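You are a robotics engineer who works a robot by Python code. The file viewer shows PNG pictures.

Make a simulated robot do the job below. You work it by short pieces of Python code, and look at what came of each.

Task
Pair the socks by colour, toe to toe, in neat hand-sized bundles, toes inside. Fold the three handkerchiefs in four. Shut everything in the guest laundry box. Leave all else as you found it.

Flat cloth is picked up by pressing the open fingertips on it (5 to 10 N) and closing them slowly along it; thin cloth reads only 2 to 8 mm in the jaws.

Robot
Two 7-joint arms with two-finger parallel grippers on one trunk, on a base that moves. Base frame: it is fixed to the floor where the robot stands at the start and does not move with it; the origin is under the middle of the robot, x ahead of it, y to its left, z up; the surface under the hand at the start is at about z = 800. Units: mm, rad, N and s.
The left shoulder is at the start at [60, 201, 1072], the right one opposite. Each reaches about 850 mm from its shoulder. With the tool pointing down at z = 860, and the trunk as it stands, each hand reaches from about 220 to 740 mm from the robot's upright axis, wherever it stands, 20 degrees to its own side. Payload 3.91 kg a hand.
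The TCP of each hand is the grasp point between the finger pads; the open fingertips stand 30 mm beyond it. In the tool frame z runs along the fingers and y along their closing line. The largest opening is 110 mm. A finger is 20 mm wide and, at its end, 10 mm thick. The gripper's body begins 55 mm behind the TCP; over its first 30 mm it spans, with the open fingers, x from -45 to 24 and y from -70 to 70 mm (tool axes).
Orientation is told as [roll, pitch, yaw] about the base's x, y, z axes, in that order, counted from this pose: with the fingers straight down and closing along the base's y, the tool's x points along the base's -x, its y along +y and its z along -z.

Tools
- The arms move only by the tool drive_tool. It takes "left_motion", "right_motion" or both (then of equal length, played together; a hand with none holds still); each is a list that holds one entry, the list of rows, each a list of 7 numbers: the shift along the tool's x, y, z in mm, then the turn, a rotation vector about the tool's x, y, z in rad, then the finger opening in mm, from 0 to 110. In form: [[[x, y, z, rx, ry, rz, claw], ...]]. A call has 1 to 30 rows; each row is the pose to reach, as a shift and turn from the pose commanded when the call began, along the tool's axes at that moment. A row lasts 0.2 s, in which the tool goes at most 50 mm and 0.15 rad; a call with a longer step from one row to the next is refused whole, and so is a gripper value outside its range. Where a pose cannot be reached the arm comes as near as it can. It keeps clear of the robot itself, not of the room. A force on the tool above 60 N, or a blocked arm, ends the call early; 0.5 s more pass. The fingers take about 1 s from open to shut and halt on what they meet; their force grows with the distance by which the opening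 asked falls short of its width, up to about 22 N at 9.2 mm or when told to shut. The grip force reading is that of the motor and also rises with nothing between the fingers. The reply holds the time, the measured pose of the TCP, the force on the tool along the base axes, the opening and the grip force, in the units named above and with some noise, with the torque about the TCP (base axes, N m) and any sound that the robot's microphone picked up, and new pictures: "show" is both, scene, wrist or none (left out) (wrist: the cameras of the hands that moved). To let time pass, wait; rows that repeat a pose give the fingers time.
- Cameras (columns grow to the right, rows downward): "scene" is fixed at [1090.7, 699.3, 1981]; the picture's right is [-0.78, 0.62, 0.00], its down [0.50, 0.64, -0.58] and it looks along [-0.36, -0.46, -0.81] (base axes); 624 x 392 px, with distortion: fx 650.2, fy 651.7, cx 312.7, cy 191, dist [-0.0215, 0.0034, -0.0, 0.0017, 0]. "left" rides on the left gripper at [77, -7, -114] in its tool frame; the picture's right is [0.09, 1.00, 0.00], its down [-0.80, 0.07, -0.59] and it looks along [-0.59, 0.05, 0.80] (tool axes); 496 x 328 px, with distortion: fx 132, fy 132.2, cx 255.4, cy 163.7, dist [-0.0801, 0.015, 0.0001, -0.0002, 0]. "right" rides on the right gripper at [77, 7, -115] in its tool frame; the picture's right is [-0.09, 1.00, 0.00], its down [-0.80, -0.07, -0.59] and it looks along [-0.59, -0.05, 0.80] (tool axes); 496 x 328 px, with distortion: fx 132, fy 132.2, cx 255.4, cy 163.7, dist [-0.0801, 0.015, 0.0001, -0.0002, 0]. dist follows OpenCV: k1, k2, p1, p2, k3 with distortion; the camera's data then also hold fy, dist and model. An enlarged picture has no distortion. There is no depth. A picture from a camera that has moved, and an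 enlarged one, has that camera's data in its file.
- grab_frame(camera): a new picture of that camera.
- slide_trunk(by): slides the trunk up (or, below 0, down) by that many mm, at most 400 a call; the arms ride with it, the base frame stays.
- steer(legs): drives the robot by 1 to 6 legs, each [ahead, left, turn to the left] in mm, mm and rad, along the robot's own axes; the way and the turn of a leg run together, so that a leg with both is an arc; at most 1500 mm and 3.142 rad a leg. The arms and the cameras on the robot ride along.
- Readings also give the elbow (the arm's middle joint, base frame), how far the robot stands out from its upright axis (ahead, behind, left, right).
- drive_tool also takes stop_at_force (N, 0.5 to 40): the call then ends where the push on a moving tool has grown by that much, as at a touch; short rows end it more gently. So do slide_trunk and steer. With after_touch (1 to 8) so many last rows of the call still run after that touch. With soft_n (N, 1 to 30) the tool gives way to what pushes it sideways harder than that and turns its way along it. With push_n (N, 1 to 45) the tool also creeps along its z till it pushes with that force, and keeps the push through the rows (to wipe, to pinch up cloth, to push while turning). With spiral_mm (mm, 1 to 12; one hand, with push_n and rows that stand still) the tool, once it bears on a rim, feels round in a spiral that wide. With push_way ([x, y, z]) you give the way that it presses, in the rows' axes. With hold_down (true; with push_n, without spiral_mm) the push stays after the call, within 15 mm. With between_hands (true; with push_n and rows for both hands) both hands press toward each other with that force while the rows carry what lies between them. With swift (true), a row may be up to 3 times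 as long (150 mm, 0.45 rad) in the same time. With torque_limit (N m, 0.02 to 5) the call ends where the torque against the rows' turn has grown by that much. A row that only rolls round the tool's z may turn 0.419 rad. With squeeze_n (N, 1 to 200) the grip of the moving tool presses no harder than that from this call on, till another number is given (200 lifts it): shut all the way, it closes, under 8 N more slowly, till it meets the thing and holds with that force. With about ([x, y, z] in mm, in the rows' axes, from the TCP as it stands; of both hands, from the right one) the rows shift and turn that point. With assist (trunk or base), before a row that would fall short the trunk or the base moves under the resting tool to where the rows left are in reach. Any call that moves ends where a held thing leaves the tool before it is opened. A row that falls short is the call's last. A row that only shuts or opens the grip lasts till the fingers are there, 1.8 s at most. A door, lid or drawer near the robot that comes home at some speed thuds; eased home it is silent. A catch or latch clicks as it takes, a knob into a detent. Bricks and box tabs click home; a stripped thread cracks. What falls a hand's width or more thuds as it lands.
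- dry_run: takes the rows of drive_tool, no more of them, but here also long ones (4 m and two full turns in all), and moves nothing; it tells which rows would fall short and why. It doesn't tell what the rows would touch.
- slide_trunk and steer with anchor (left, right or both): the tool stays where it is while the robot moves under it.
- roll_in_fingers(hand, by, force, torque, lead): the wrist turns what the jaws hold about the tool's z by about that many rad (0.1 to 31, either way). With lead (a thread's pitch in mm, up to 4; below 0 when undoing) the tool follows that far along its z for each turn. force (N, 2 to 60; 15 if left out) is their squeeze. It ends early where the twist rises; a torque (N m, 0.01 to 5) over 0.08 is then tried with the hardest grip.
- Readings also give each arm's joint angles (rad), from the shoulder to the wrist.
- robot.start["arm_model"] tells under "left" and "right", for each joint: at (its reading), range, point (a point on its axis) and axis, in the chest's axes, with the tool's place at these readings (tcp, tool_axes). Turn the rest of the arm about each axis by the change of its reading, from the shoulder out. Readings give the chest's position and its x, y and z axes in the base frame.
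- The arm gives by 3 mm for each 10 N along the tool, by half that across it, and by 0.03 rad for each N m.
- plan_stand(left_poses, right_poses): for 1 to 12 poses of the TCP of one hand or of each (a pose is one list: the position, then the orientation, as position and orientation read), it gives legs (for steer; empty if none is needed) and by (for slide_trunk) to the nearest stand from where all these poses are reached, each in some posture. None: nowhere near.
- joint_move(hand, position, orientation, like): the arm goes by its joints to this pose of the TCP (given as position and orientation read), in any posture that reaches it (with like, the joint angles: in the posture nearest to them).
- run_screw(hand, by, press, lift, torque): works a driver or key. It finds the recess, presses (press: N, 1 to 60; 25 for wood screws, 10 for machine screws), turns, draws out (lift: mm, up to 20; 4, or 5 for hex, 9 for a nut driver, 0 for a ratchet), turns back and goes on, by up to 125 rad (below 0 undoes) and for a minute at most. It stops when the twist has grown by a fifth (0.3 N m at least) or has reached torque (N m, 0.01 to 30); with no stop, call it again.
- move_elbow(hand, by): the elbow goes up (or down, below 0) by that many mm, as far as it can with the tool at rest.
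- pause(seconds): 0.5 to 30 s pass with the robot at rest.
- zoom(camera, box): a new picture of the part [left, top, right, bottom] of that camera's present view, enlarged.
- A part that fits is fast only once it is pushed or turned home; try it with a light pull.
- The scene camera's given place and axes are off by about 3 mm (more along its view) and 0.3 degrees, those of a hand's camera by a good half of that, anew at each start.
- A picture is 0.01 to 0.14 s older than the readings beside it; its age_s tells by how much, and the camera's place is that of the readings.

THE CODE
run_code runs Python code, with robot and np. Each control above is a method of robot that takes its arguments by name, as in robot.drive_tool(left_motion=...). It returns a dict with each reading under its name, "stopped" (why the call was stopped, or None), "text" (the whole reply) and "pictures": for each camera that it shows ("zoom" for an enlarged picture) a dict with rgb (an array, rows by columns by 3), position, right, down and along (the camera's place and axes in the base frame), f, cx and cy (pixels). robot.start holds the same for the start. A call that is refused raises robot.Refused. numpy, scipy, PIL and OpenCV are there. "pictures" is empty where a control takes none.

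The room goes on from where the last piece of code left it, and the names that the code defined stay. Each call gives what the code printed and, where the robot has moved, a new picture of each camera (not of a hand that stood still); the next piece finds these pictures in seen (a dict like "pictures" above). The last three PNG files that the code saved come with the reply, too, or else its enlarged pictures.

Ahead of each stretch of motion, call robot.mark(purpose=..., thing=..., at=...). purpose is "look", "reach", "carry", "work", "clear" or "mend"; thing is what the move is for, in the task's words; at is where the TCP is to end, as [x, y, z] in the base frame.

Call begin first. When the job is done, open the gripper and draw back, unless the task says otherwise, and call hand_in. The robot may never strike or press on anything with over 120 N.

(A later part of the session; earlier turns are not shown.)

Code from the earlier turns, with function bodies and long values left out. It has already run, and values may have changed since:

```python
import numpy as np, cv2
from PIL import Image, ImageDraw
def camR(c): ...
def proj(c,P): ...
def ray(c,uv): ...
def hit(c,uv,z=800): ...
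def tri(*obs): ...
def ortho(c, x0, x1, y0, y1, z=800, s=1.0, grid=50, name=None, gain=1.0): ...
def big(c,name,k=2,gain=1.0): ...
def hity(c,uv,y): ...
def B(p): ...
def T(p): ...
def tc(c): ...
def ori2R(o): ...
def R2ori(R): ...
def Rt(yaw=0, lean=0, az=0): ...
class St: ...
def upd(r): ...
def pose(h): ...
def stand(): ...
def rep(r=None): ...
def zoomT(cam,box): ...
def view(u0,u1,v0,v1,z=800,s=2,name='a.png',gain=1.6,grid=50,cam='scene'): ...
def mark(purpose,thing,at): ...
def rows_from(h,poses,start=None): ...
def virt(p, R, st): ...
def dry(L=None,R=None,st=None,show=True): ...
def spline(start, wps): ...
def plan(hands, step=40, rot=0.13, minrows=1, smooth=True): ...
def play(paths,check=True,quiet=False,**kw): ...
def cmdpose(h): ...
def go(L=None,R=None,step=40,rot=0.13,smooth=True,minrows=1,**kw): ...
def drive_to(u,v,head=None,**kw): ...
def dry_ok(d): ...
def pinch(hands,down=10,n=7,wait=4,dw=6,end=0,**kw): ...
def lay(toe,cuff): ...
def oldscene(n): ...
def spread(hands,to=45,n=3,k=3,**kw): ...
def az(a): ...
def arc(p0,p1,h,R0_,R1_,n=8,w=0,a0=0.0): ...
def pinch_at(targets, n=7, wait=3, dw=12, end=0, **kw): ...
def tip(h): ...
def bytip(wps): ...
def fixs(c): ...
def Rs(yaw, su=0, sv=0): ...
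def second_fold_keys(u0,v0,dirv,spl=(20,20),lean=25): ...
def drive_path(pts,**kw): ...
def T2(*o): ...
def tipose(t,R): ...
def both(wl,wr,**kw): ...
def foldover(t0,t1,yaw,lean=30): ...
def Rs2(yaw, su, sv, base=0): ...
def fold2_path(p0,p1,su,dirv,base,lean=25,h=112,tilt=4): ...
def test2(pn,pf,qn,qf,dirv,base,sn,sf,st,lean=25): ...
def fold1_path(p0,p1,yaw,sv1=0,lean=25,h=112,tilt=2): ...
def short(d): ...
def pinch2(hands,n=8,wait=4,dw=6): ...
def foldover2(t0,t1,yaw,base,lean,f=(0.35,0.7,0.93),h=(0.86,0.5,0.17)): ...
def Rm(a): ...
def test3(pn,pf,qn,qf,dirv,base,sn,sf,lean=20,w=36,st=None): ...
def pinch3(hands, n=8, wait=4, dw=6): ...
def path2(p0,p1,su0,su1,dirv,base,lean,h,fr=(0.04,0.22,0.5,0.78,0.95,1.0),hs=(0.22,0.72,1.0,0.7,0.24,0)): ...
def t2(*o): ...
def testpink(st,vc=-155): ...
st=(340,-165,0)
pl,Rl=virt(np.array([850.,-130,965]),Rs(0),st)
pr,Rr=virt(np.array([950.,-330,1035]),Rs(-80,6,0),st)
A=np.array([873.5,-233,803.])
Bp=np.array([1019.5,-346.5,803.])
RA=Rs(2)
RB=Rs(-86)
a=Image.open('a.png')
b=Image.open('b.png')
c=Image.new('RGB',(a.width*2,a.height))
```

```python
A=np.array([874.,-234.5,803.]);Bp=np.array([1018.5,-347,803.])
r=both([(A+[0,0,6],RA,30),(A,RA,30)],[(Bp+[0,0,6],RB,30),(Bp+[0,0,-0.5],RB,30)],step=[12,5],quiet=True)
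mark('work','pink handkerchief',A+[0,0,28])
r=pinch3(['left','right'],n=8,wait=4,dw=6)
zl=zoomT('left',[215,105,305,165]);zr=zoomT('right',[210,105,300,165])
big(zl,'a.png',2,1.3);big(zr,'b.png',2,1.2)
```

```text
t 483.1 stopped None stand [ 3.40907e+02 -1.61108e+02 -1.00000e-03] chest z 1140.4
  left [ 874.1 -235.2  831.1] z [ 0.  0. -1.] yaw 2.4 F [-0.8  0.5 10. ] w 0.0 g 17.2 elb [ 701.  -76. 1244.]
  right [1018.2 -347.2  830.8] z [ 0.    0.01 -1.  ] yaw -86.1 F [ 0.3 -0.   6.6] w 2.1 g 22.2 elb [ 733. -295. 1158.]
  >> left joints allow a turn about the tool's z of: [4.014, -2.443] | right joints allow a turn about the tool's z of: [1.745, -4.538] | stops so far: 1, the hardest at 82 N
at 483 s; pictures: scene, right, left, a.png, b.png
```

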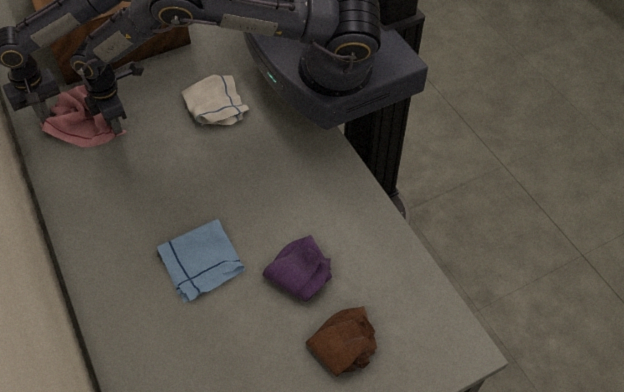

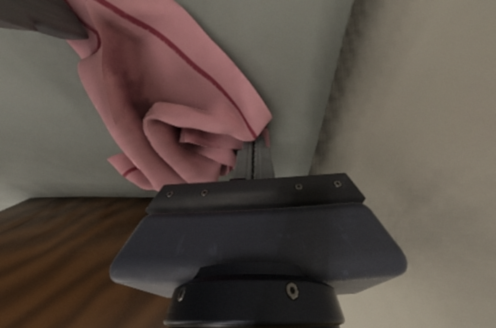

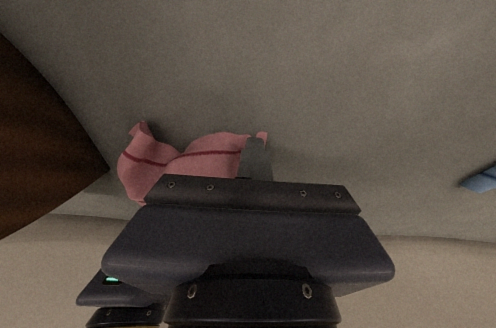

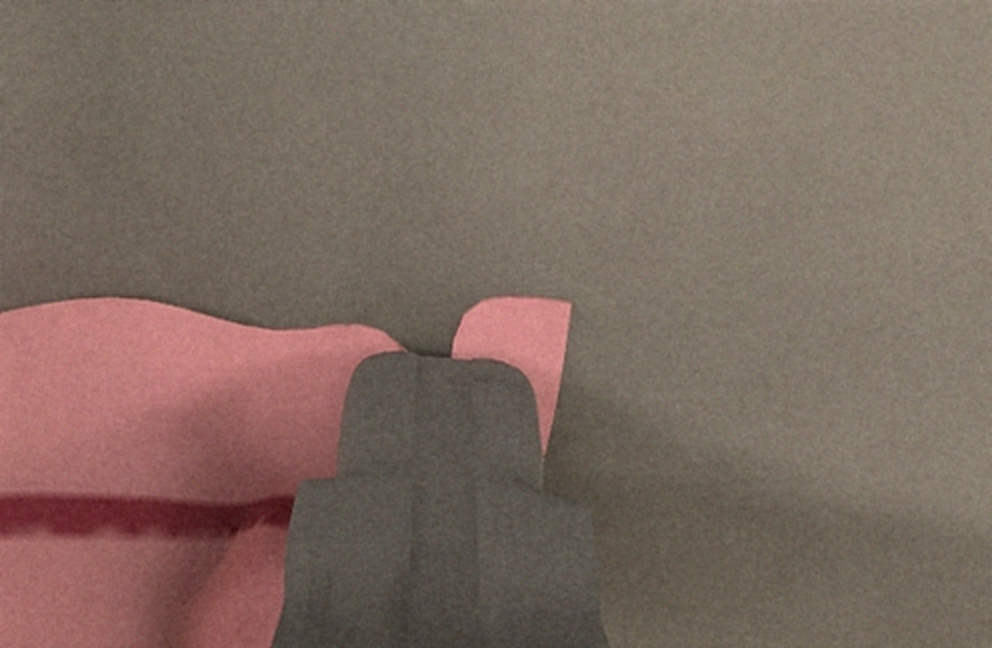

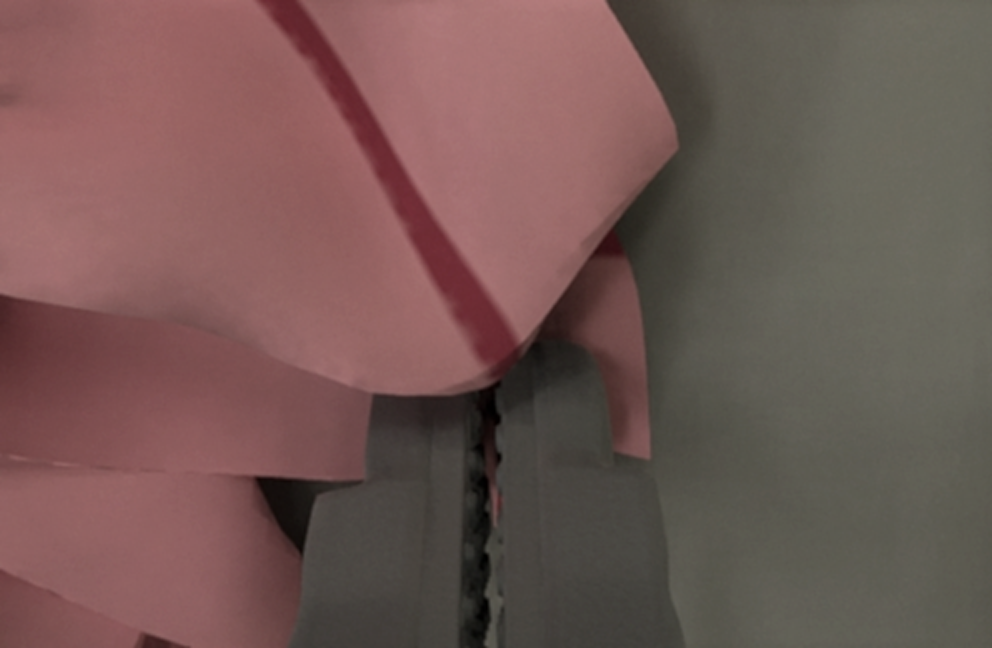

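```python
zr=zoomT('right',[40,0,140,80]);big(zr,'a.png',2,1.2)
zs=zoomT('scene',[85,105,145,155]);big(zs,'b.png',2,1.3)
view(830,930,-300,-190,801,5,'c.png',1.3,cam='left');
```

```text
at 483 s; pictures: a.png, b.png, c.png
```

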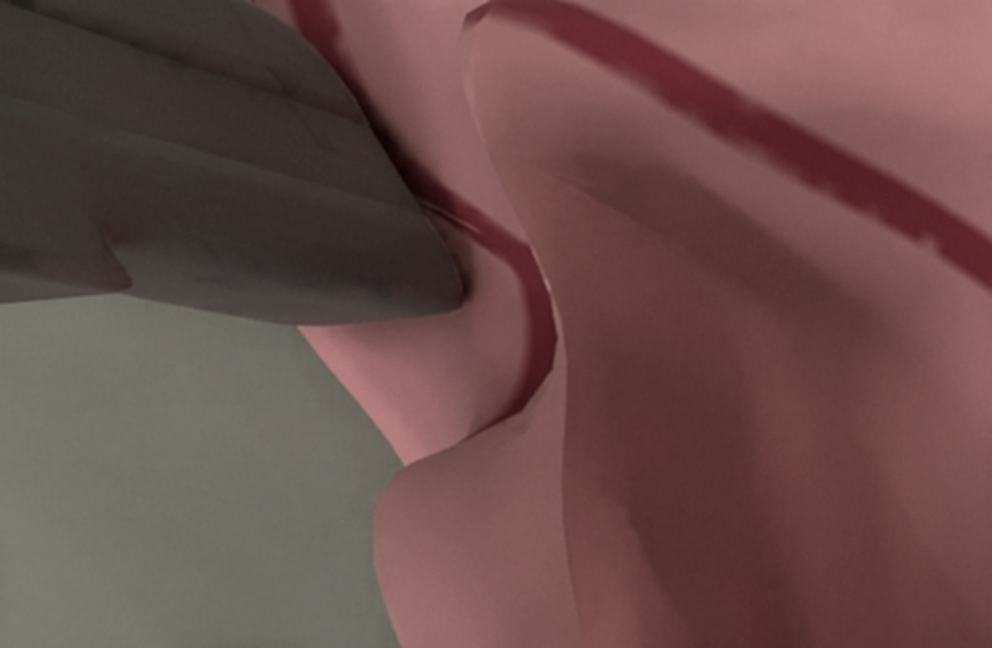

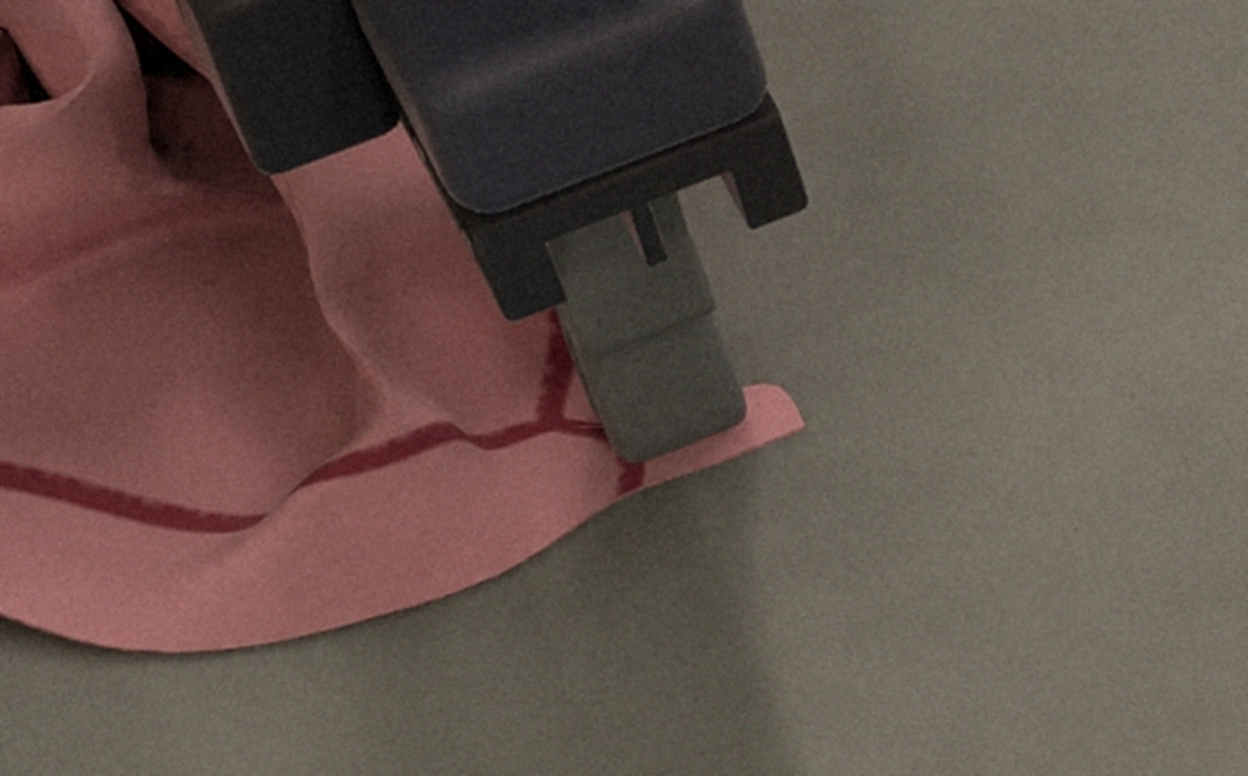

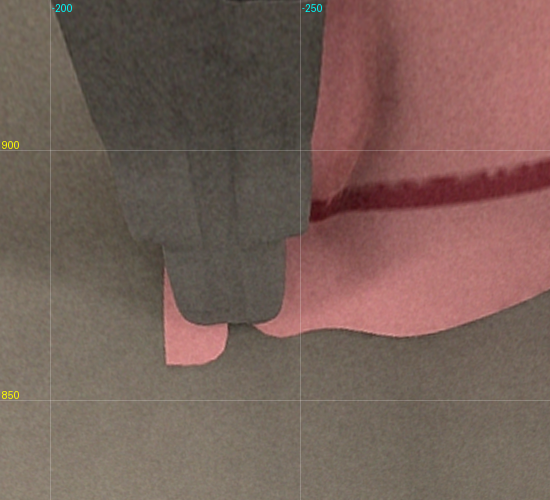

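```python
mark('mend','pink handkerchief',A+[0,-3,28])
r=go(L=bytip([(A+[0,0,7],RA,4),(A+[0,-3,15],RA,30)]),step=6,quiet=True)
view(830,930,-300,-190,801,5,'c.png',1.3,cam='left');
zl=zoomT('left',[215,105,305,165]);big(zl,'a.png',2,1.3)
zs=zoomT('scene',[85,105,145,155]);big(zs,'b.png',2,1.3)
rep()
```

```text
t 484.7 stopped None stand [ 3.40907e+02 -1.61108e+02 -1.00000e-03] chest z 1140.3
  left [ 873.3 -236.6  847. ] z [-0. -0. -1.] yaw 2.0 F [-0.2  0.1 -0.5] w 30.2 g 0.1 elb [ 700.  -72. 1255.]
  right [1018.4 -347.3  830.8] z [ 0.    0.01 -1.  ] yaw -86.1 F [-0.5  0.1  7.8] w 2.1 g 21.7 elb [ 733. -295. 1158.]
  >> left joints allow a turn about the tool's z of: [4.014, -2.443] | stops so far: 1, the hardest at 82 N
at 485 s; pictures: scene, left, c.png, a.png, b.png
```

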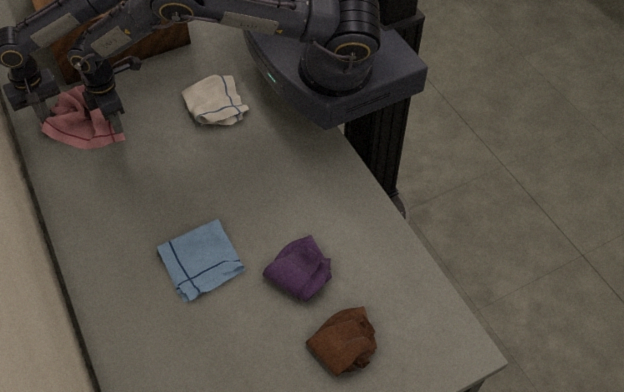

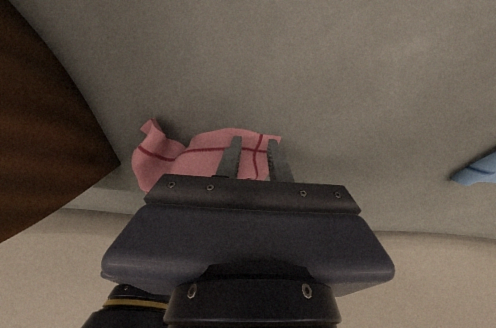

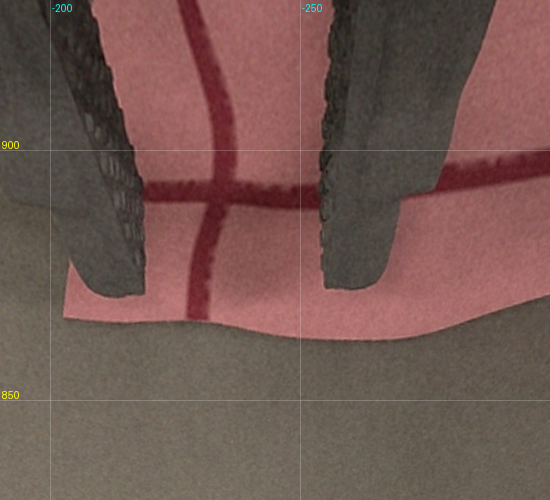

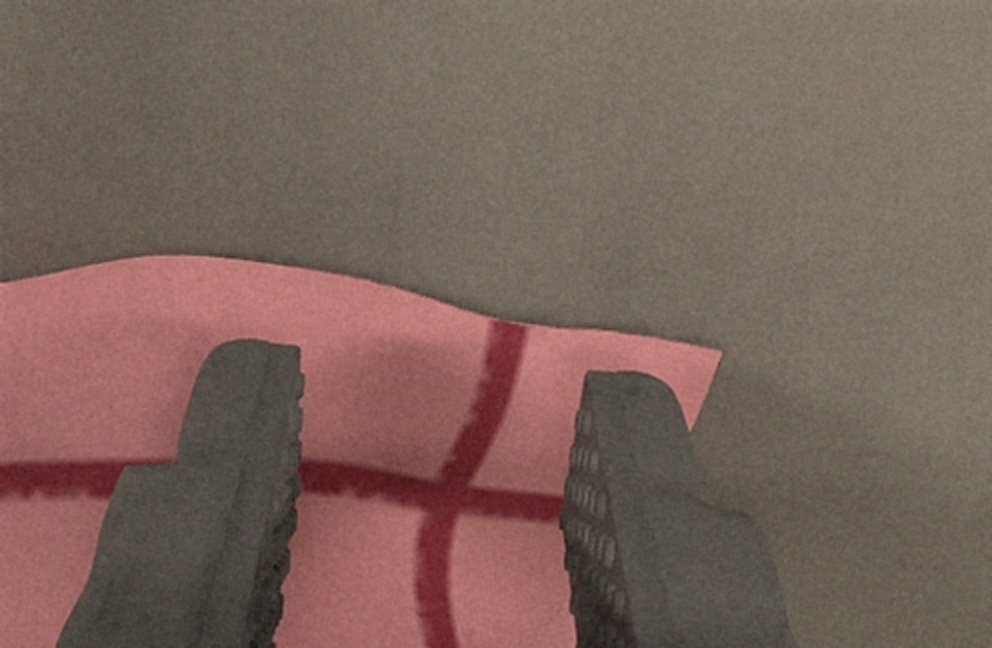

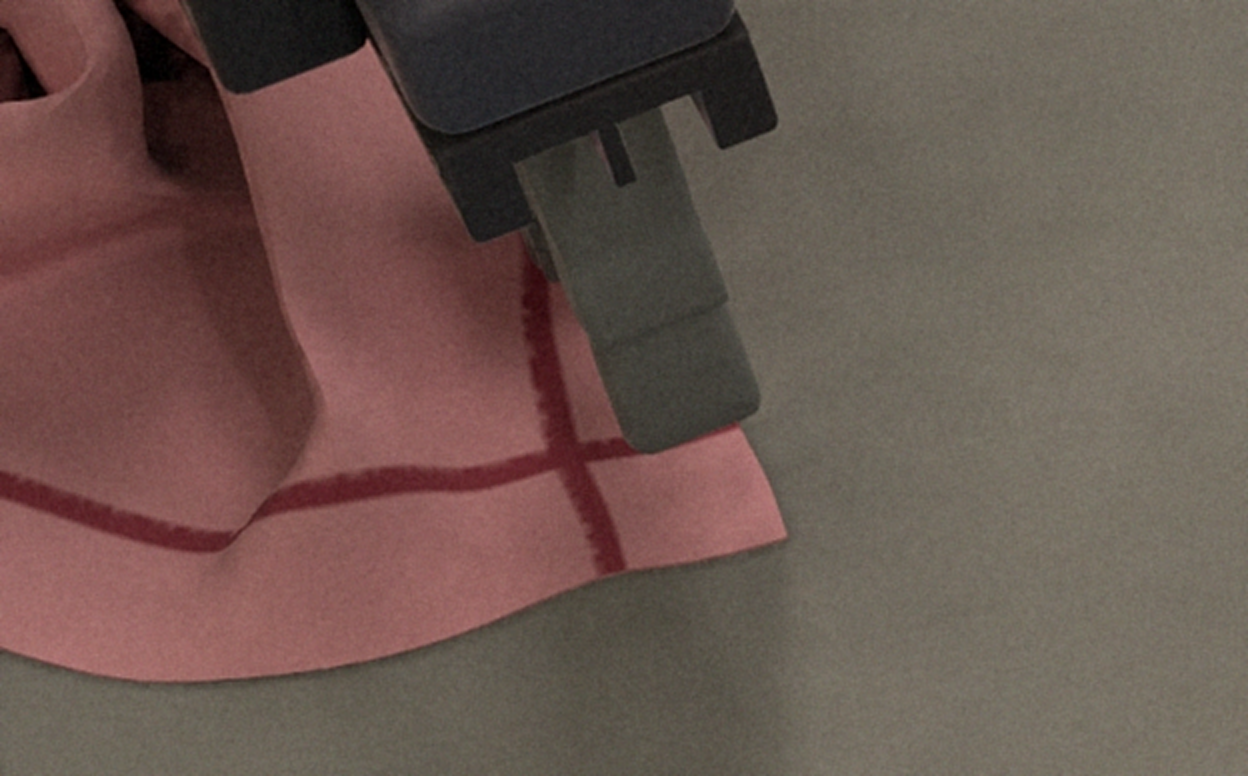

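```python
A=np.array([882.5,-229,803.]);RA=Rs(-3)
r=go(L=bytip([(A+[0,0,8],RA,33),(A,RA,33)]),step=[10,5],quiet=True)
r=pinch2(['left'],n=8,wait=3,dw=6)
zl=zoomT('left',[215,105,305,165]);big(zl,'a.png',2,1.3)
```

```text
t 489.2 stopped None stand [ 3.40907e+02 -1.61108e+02 -1.00000e-03] chest z 1140.3
  left [ 883.1 -230.1  831.1] z [ 0. -0. -1.] yaw -3.4 F [-1.2 -1.1  8. ] w 2.1 g 21.3 elb [ 706.  -68. 1240.]
  right [1018.3 -347.2  830.8] z [ 0.    0.01 -1.  ] yaw -86.1 F [0.4 0.1 7.4] w 2.1 g 21.9 elb [ 733. -295. 1158.]
  >> left joints allow a turn about the tool's z of: [4.014, -2.618] | stops so far: 1, the hardest at 82 N
['left_mean force: [-0.63, 0.19, 7.59]', 'right_mean force: [0.23, -0.17, 7.64]']
at 489 s; pictures: scene, left, a.png
```

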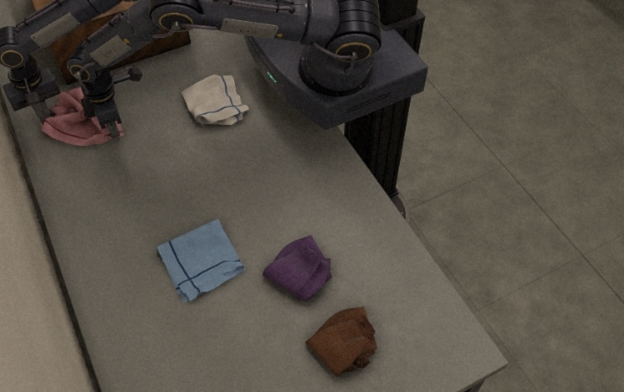

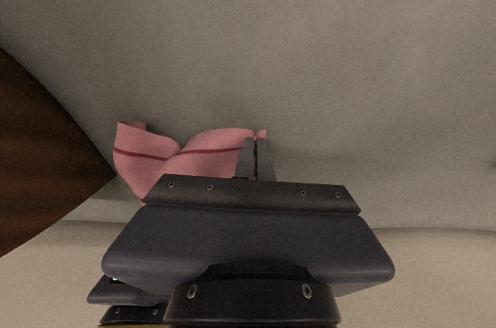

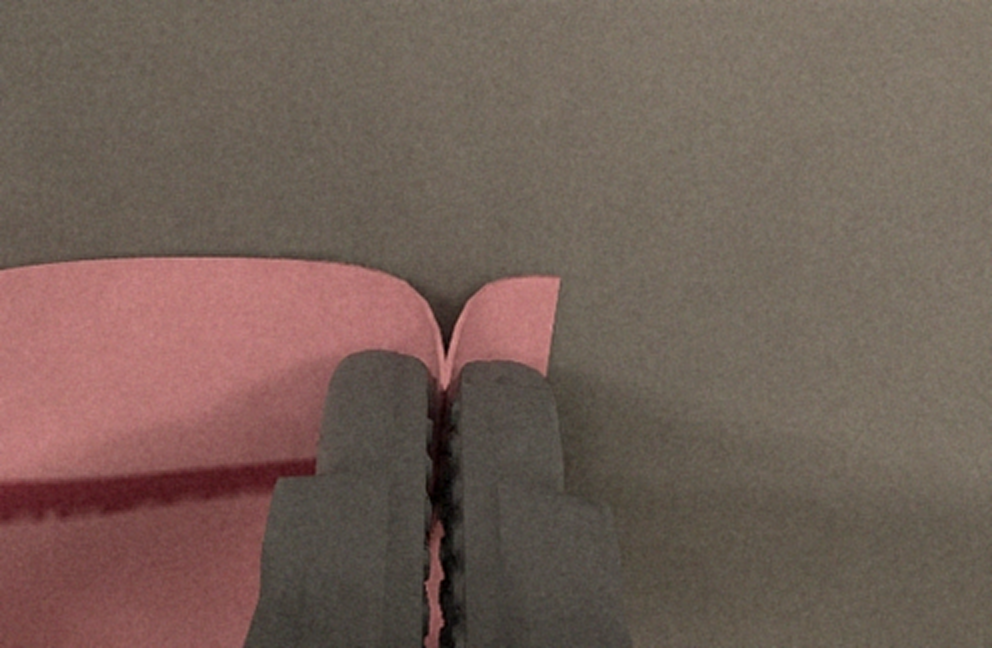

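```python
mark('work','pink handkerchief',[905,-32,1155])
wl=[(np.array([883.,-226,830]),Rs(-6),0),(np.array([880.,-160,930]),Rs(-45,3,0),0),(np.array([895.,-70,1050]),Rs(-78,7,0),0),(np.array([905.,-32,1125]),Rs(-90,10,0),0)]
wr=[(np.array([1015.,-345,830]),Rs(-86),0),(np.array([985.,-325,930]),Rs(-80,3,0),0),(np.array([930.,-293,1050]),Rs(-85,7,0),0),(np.array([905.,-278,1125]),Rs(-90,10,0),0)]
r=both(wl,wr,step=[15,35,40,35])
zs=zoomT('scene',[0,0,200,170]);big(zs,'b.png',2,1.2)
```

```text
t 493.4 stopped None stand [ 3.40907e+02 -1.61108e+02 -1.00000e-03] chest z 1140.8
  left [ 898.4  -32.4 1154.3] z [ 0.17  0.01 -0.99] yaw -89.9 F [-0.5 -1.5 -0.3] w 2.1 g 21.7 elb [ 595.  121. 1406.]
  right [ 900.  -277.6 1151.9] z [ 0.16  0.   -0.99] yaw -89.8 F [ 0.6  1.6 -0.2] w 1.9 g 22.2 elb [ 562. -216. 1400.]
  >> left joints allow a turn about the tool's z of: [2.094, -4.712] | right joints allow a turn about the tool's z of: [1.92, -5.061] | stops so far: 1, the hardest at 82 N
at 494 s; pictures: scene, right, left, b.png
```

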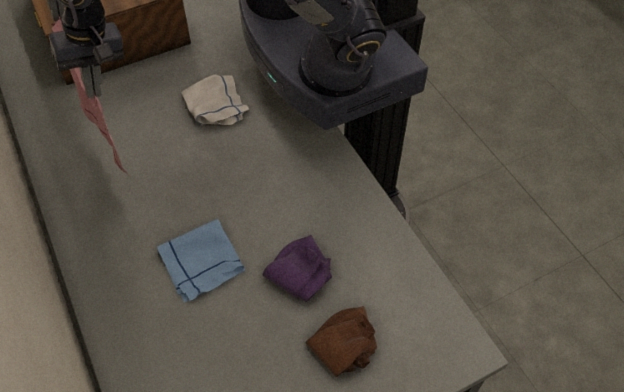

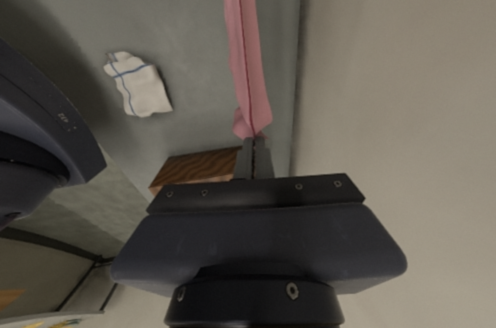

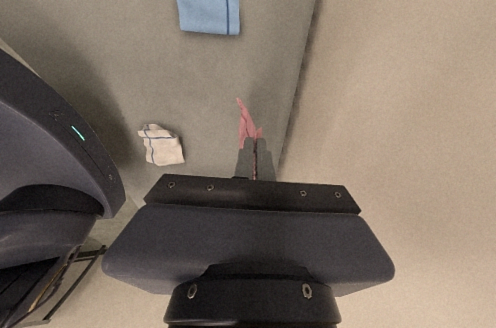

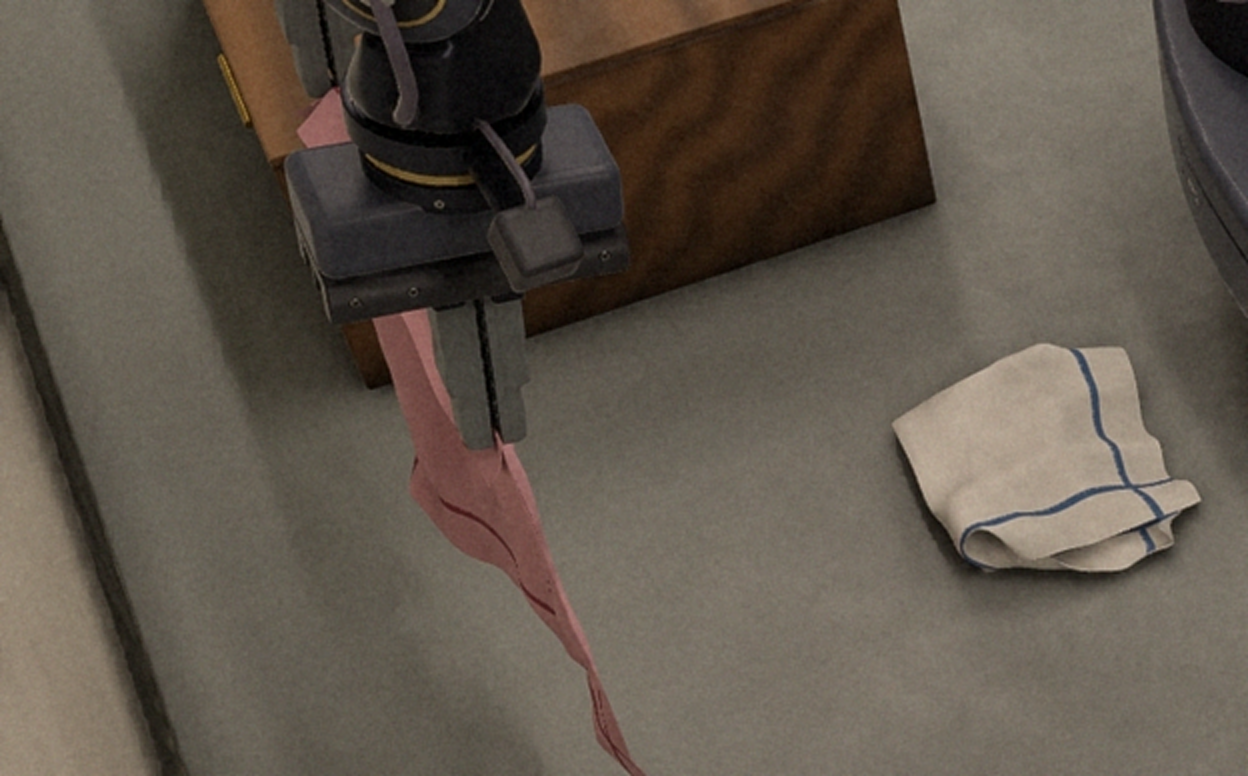

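```python
mark('work','pink handkerchief',[725,-34,955])
pts=[(950,1085),(948,1050),(900,1015),(840,980),(780,950),(730,925)]
wl=[(np.array([u,-34.,z]),Rs(-90,10,0),0) for u,z in pts];wr=[(np.array([u,-276.,z]),Rs(-90,10,0),0) for u,z in pts]
r=both(wl,wr,step=[25,18,22,25,25,20])
view(680,1000,-330,20,801,3,'w0.png',1.2);
view(680,1000,-330,20,801,3,'w1.png',1.1,cam='right');
```

```text
t 499.8 stopped None stand [ 3.40907e+02 -1.61108e+02 -1.00000e-03] chest z 1140.7
  left [725.9 -34.2 954. ] z [ 0.18  0.   -0.98] yaw -89.7 F [-0.4 -0.3 -0.3] w 2.1 g 22.3 elb [ 586.  108. 1415.]
  right [ 726.7 -276.4  953.6] z [ 0.18 -0.01 -0.98] yaw -90.1 F [-0.   0.6  0.2] w 1.9 g 21.9 elb [ 525. -203. 1412.]
  >> left joints allow a turn about the tool's z of: [2.793, -4.887] | right joints allow a turn about the tool's z of: [2.269, -5.934] | stops so far: 1, the hardest at 82 N
at 500 s; pictures: scene, right, left, w0.png, w1.png
```

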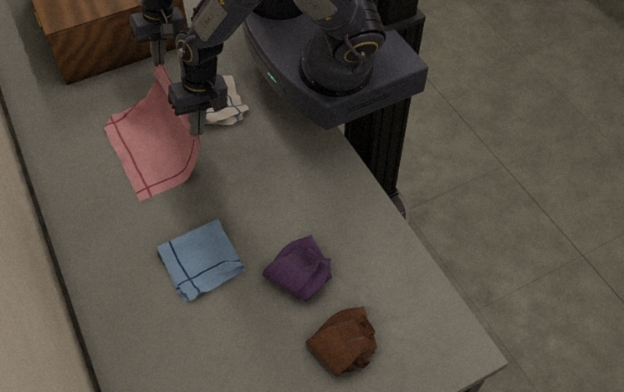

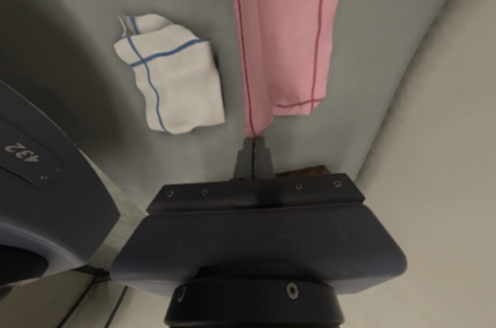

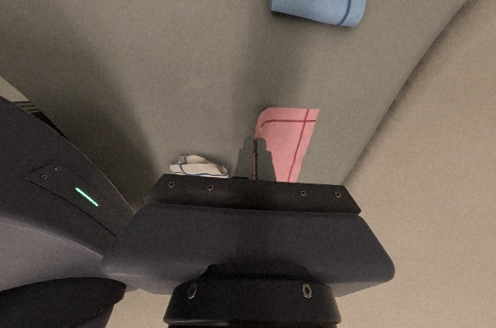

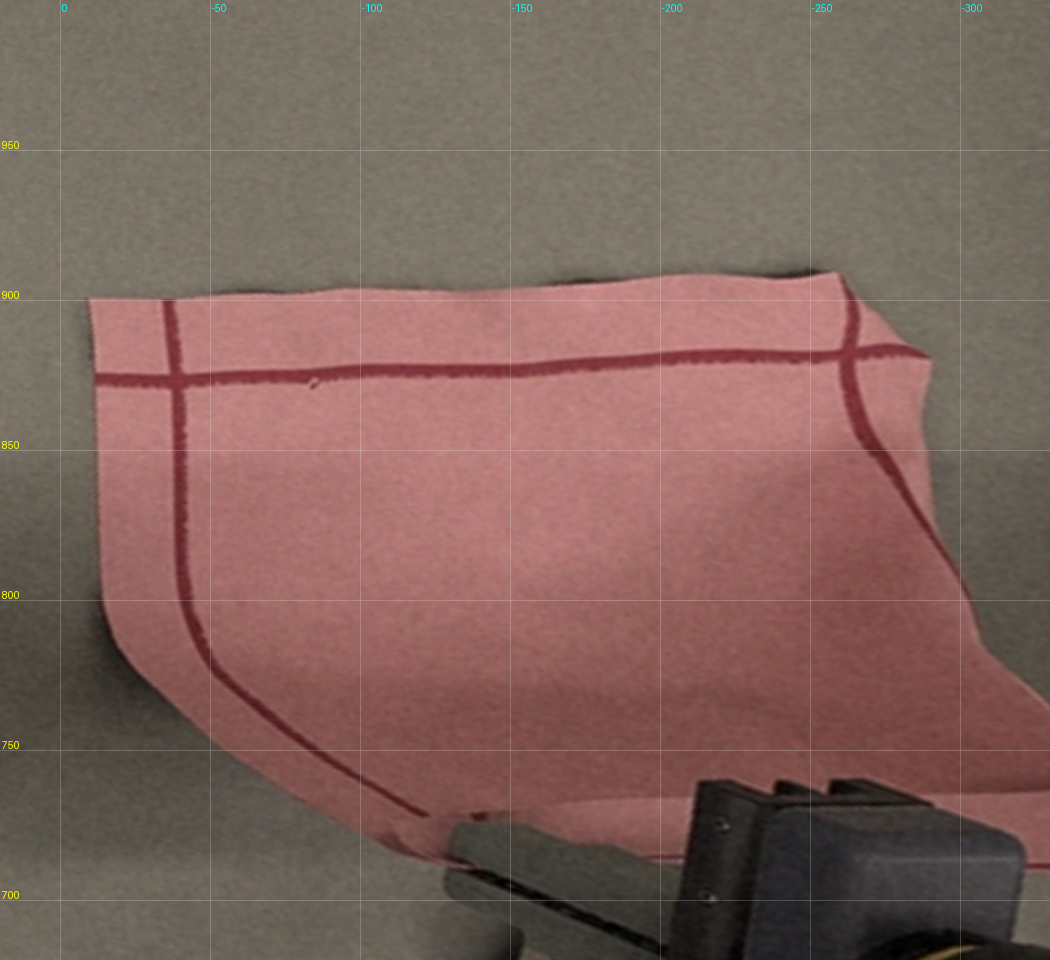

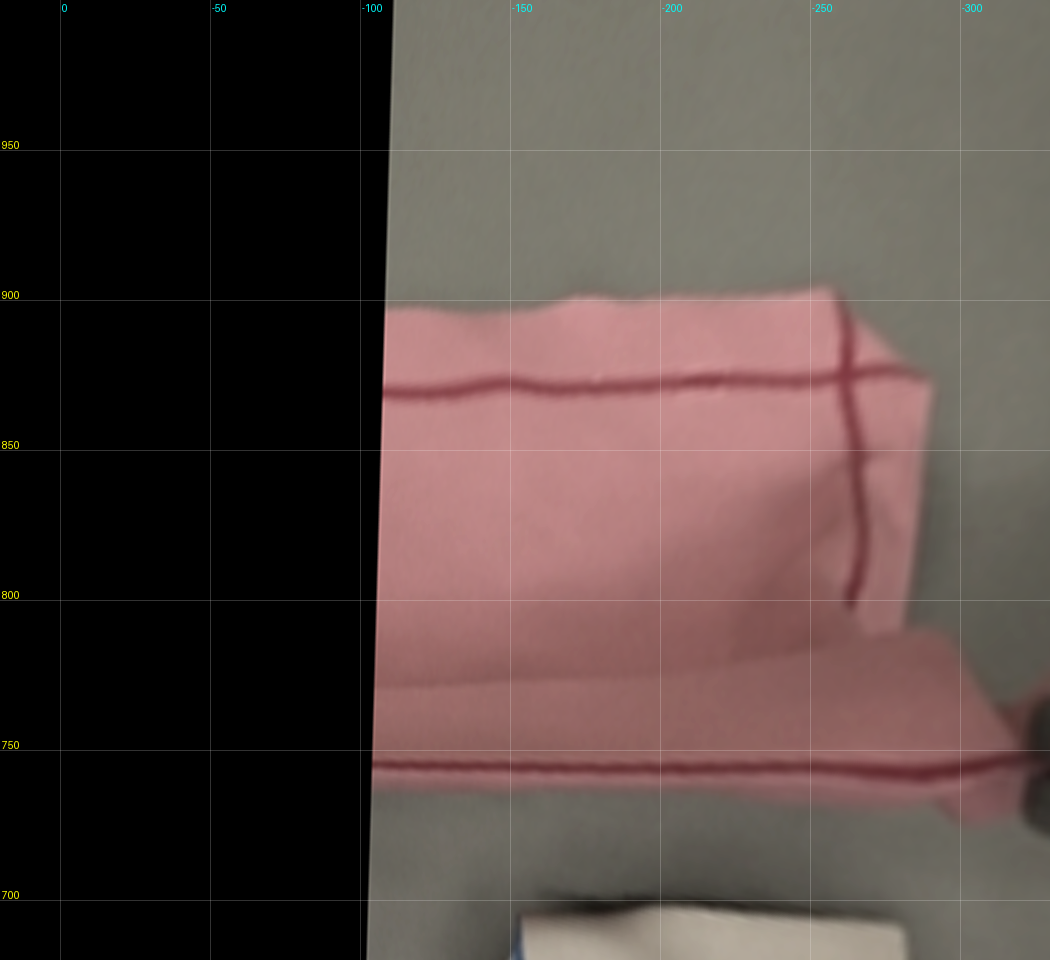

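```python
mark('work','pink handkerchief',[854,-30,842])
wl=[(np.array([765.,-33,903]),Rs2(-90,5,0,0.5),0),(np.array([812.,-31.5,868]),Rs2(-90,0,0,1),0),(np.array([842.,-30,832]),Rs2(-90,0,0,2),0)]
wr=[(np.array([768.,-275,903]),Rs2(-90,5,0,0.5),0),(np.array([819.,-273.5,868]),Rs2(-90,0,0,1),0),(np.array([851.,-272,832]),Rs2(-90,0,0,2),0)]
r=both(wl,wr,step=[20,22,16])
view(700,960,-330,20,803,3,'w0.png',1.2);
zl=zoomT('left',[190,85,310,175]);zr=zoomT('right',[190,70,310,170])
big(zl,'a.png',2,1.3);big(zr,'b.png',2,1.2)
```

```text
t 502.2 stopped None stand [ 3.40907e+02 -1.61108e+02 -1.00000e-03] chest z 1140.2
  left [842.  -30.9 861.9] z [ 0.01 -0.   -1.  ] yaw -88.5 F [-0.4  0.1 -0.3] w 2.1 g 22.0 elb [ 689.  114. 1302.]
  right [ 851.5 -271.1  862.2] z [ 0.01  0.   -1.  ] yaw -87.8 F [0.4 0.3 0. ] w 1.9 g 22.5 elb [ 648. -188. 1293.]
  >> left joints allow a turn about the tool's z of: [2.443, -4.363] | right joints allow a turn about the tool's z of: [2.094, -5.411] | stops so far: 1, the hardest at 82 N
at 502 s; pictures: scene, right, left, w0.png, a.png, b.png
```

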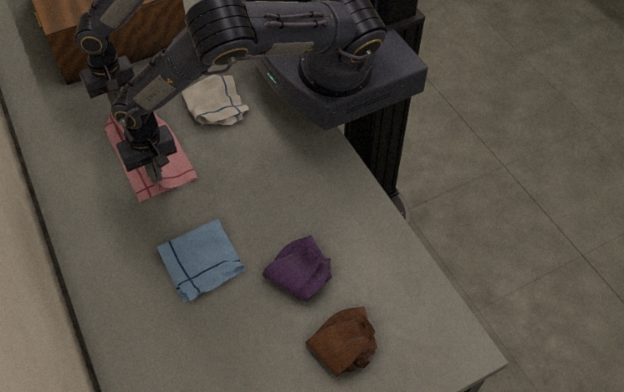

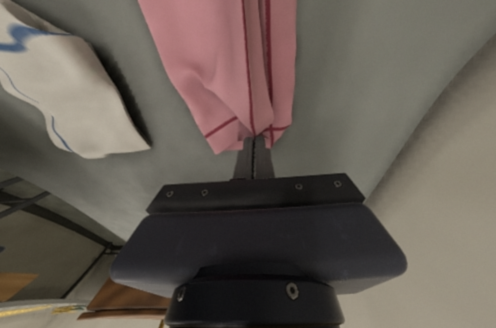

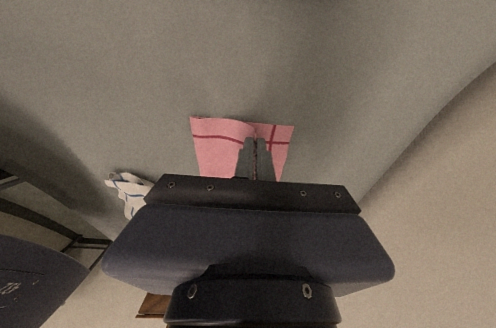

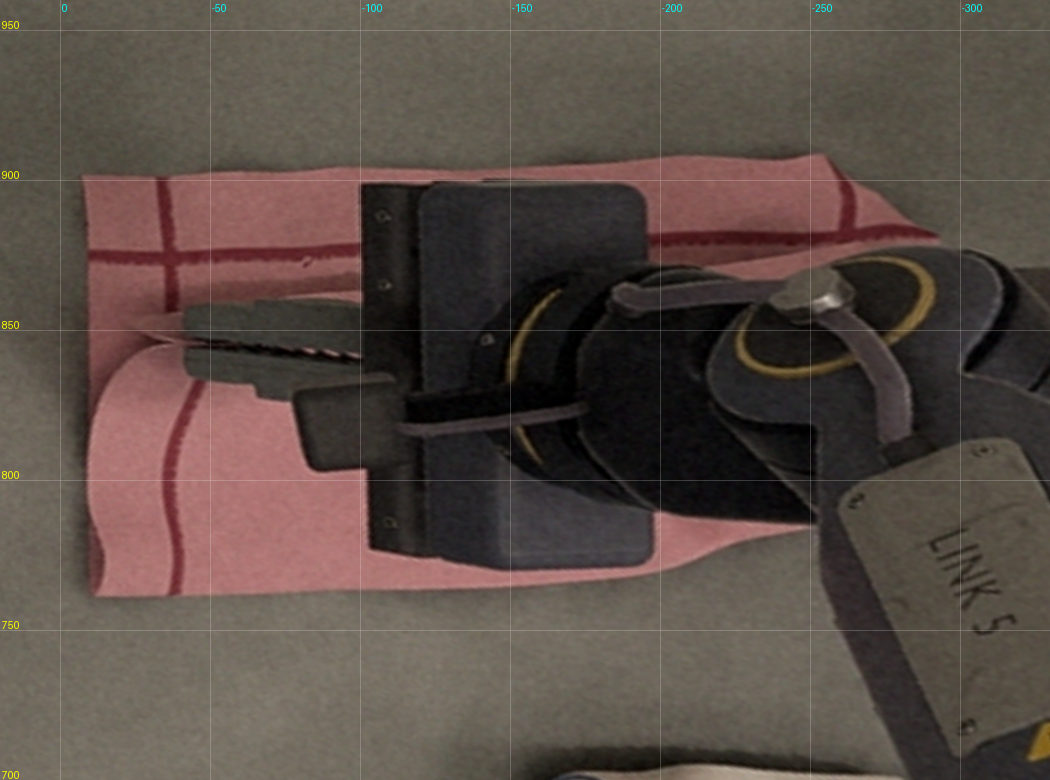

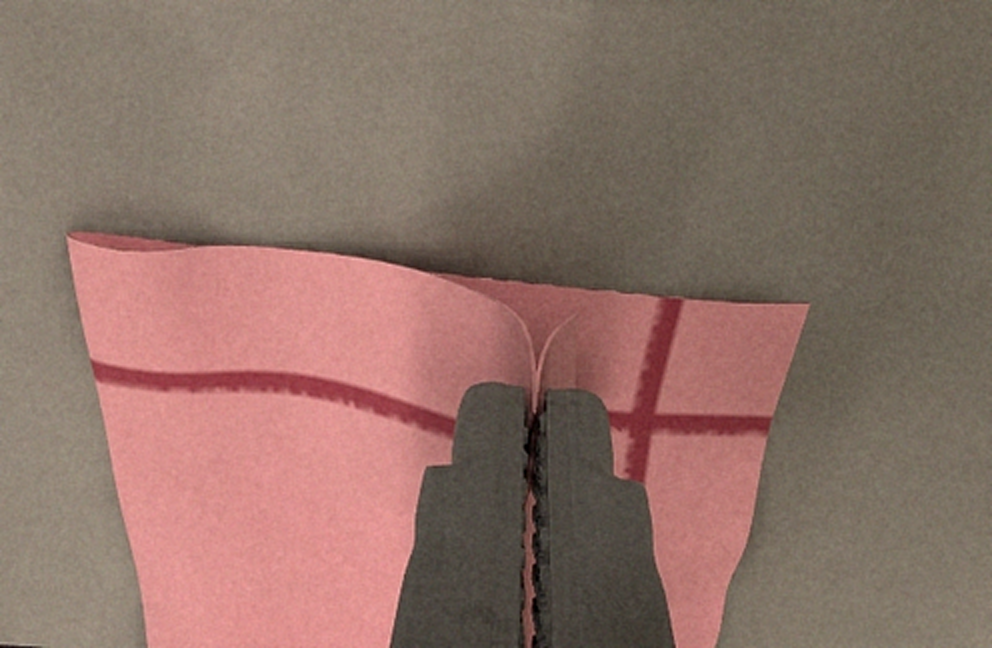

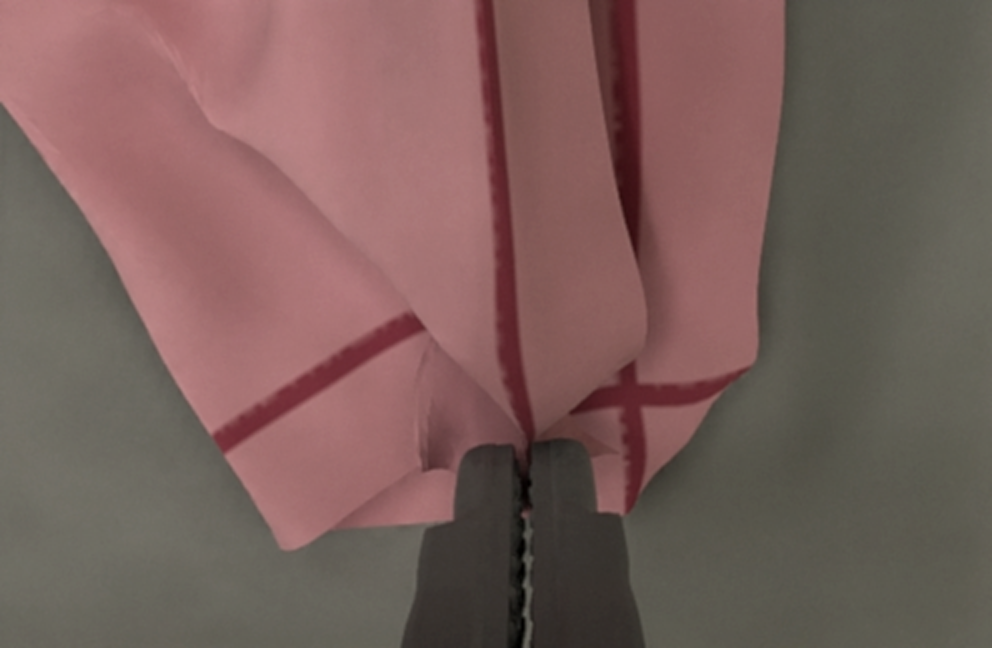

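```python
view(730,930,-330,-150,806,4,'a.png',1.2,cam='right');
zr=zoomT('right',[130,0,310,165]);big(zr,'b.png',2,1.2)
zs=zoomT('scene',[90,95,190,160]);big(zs,'c.png',2,1.3)
```

```text
at 502 s; pictures: a.png, b.png, c.png
```

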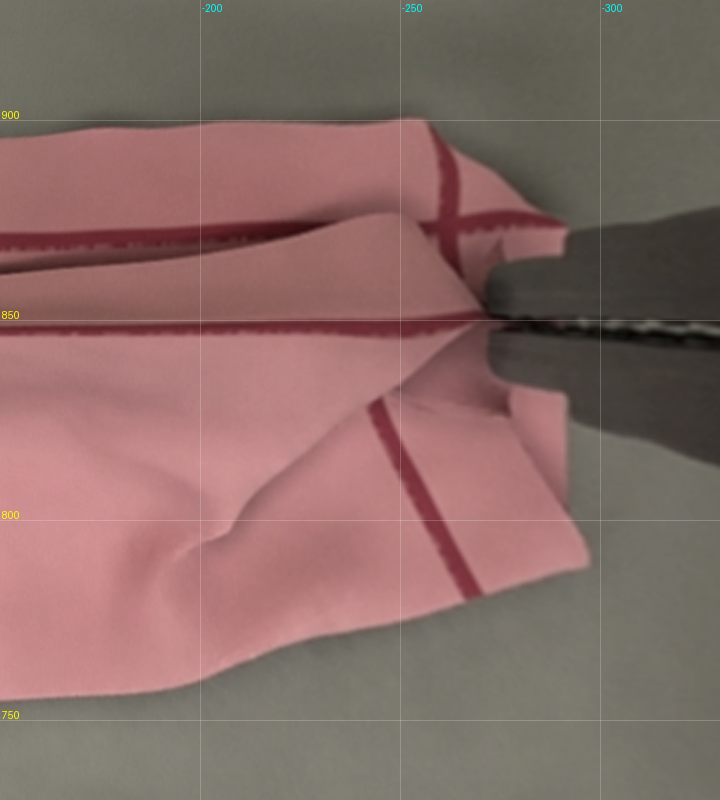

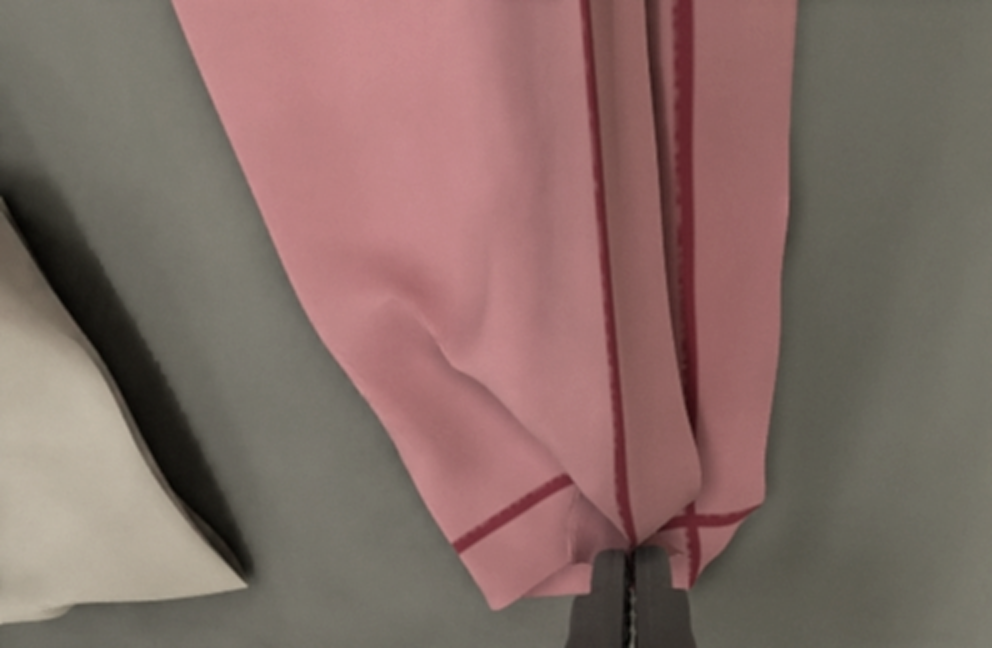

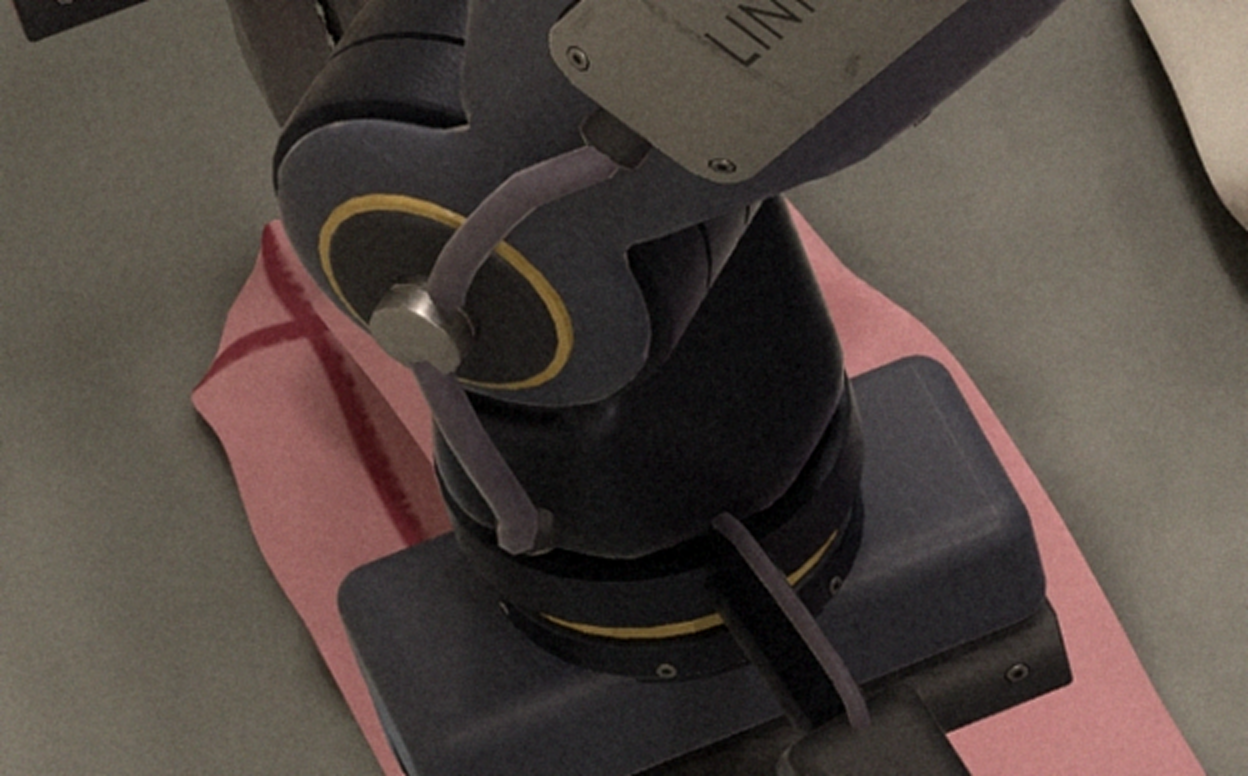

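```python
Rq=Rs2(-90,-6,0,2)
tL=np.array([855.,-29.5,812]);tR=np.array([864.,-273,814])
r=both([(tL,Rq,0)],[(tR,Rq,0)],step=10,quiet=True)
mark('clear','pink handkerchief',tL+[20,0,80])
r=both([(tL+[14,0,4],Rq,40)],[(tR+[14,0,4],Rq,40)],minrows=4)
view(700,960,-330,20,803,3,'w0.png',1.2);
zl=zoomT('left',[180,85,310,175]);zr=zoomT('right',[160,60,310,170])
big(zl,'a.png',2,1.3);big(zr,'b.png',2,1.2)
```

```text
t 504.4 stopped None stand [ 3.40907e+02 -1.61108e+02 -1.00000e-03] chest z 1140.2
  left [871.7 -28.1 846.1] z [-0.1  -0.01 -0.99] yaw -87.9 F [-0.3 -0.1 -0.4] w 40.5 g 0.1 elb [ 707.  115. 1261.]
  right [ 881.2 -273.1  847.6] z [-0.11 -0.01 -0.99] yaw -88.2 F [0.1 0.4 0. ] w 40.0 g 0.1 elb [ 674. -198. 1254.]
  >> left joints allow a turn about the tool's z of: [2.269, -4.712] | right joints allow a turn about the tool's z of: [1.92, -5.236] | stops so far: 1, the hardest at 82 N
at 504 s; pictures: scene, right, left, w0.png, a.png, b.png
```

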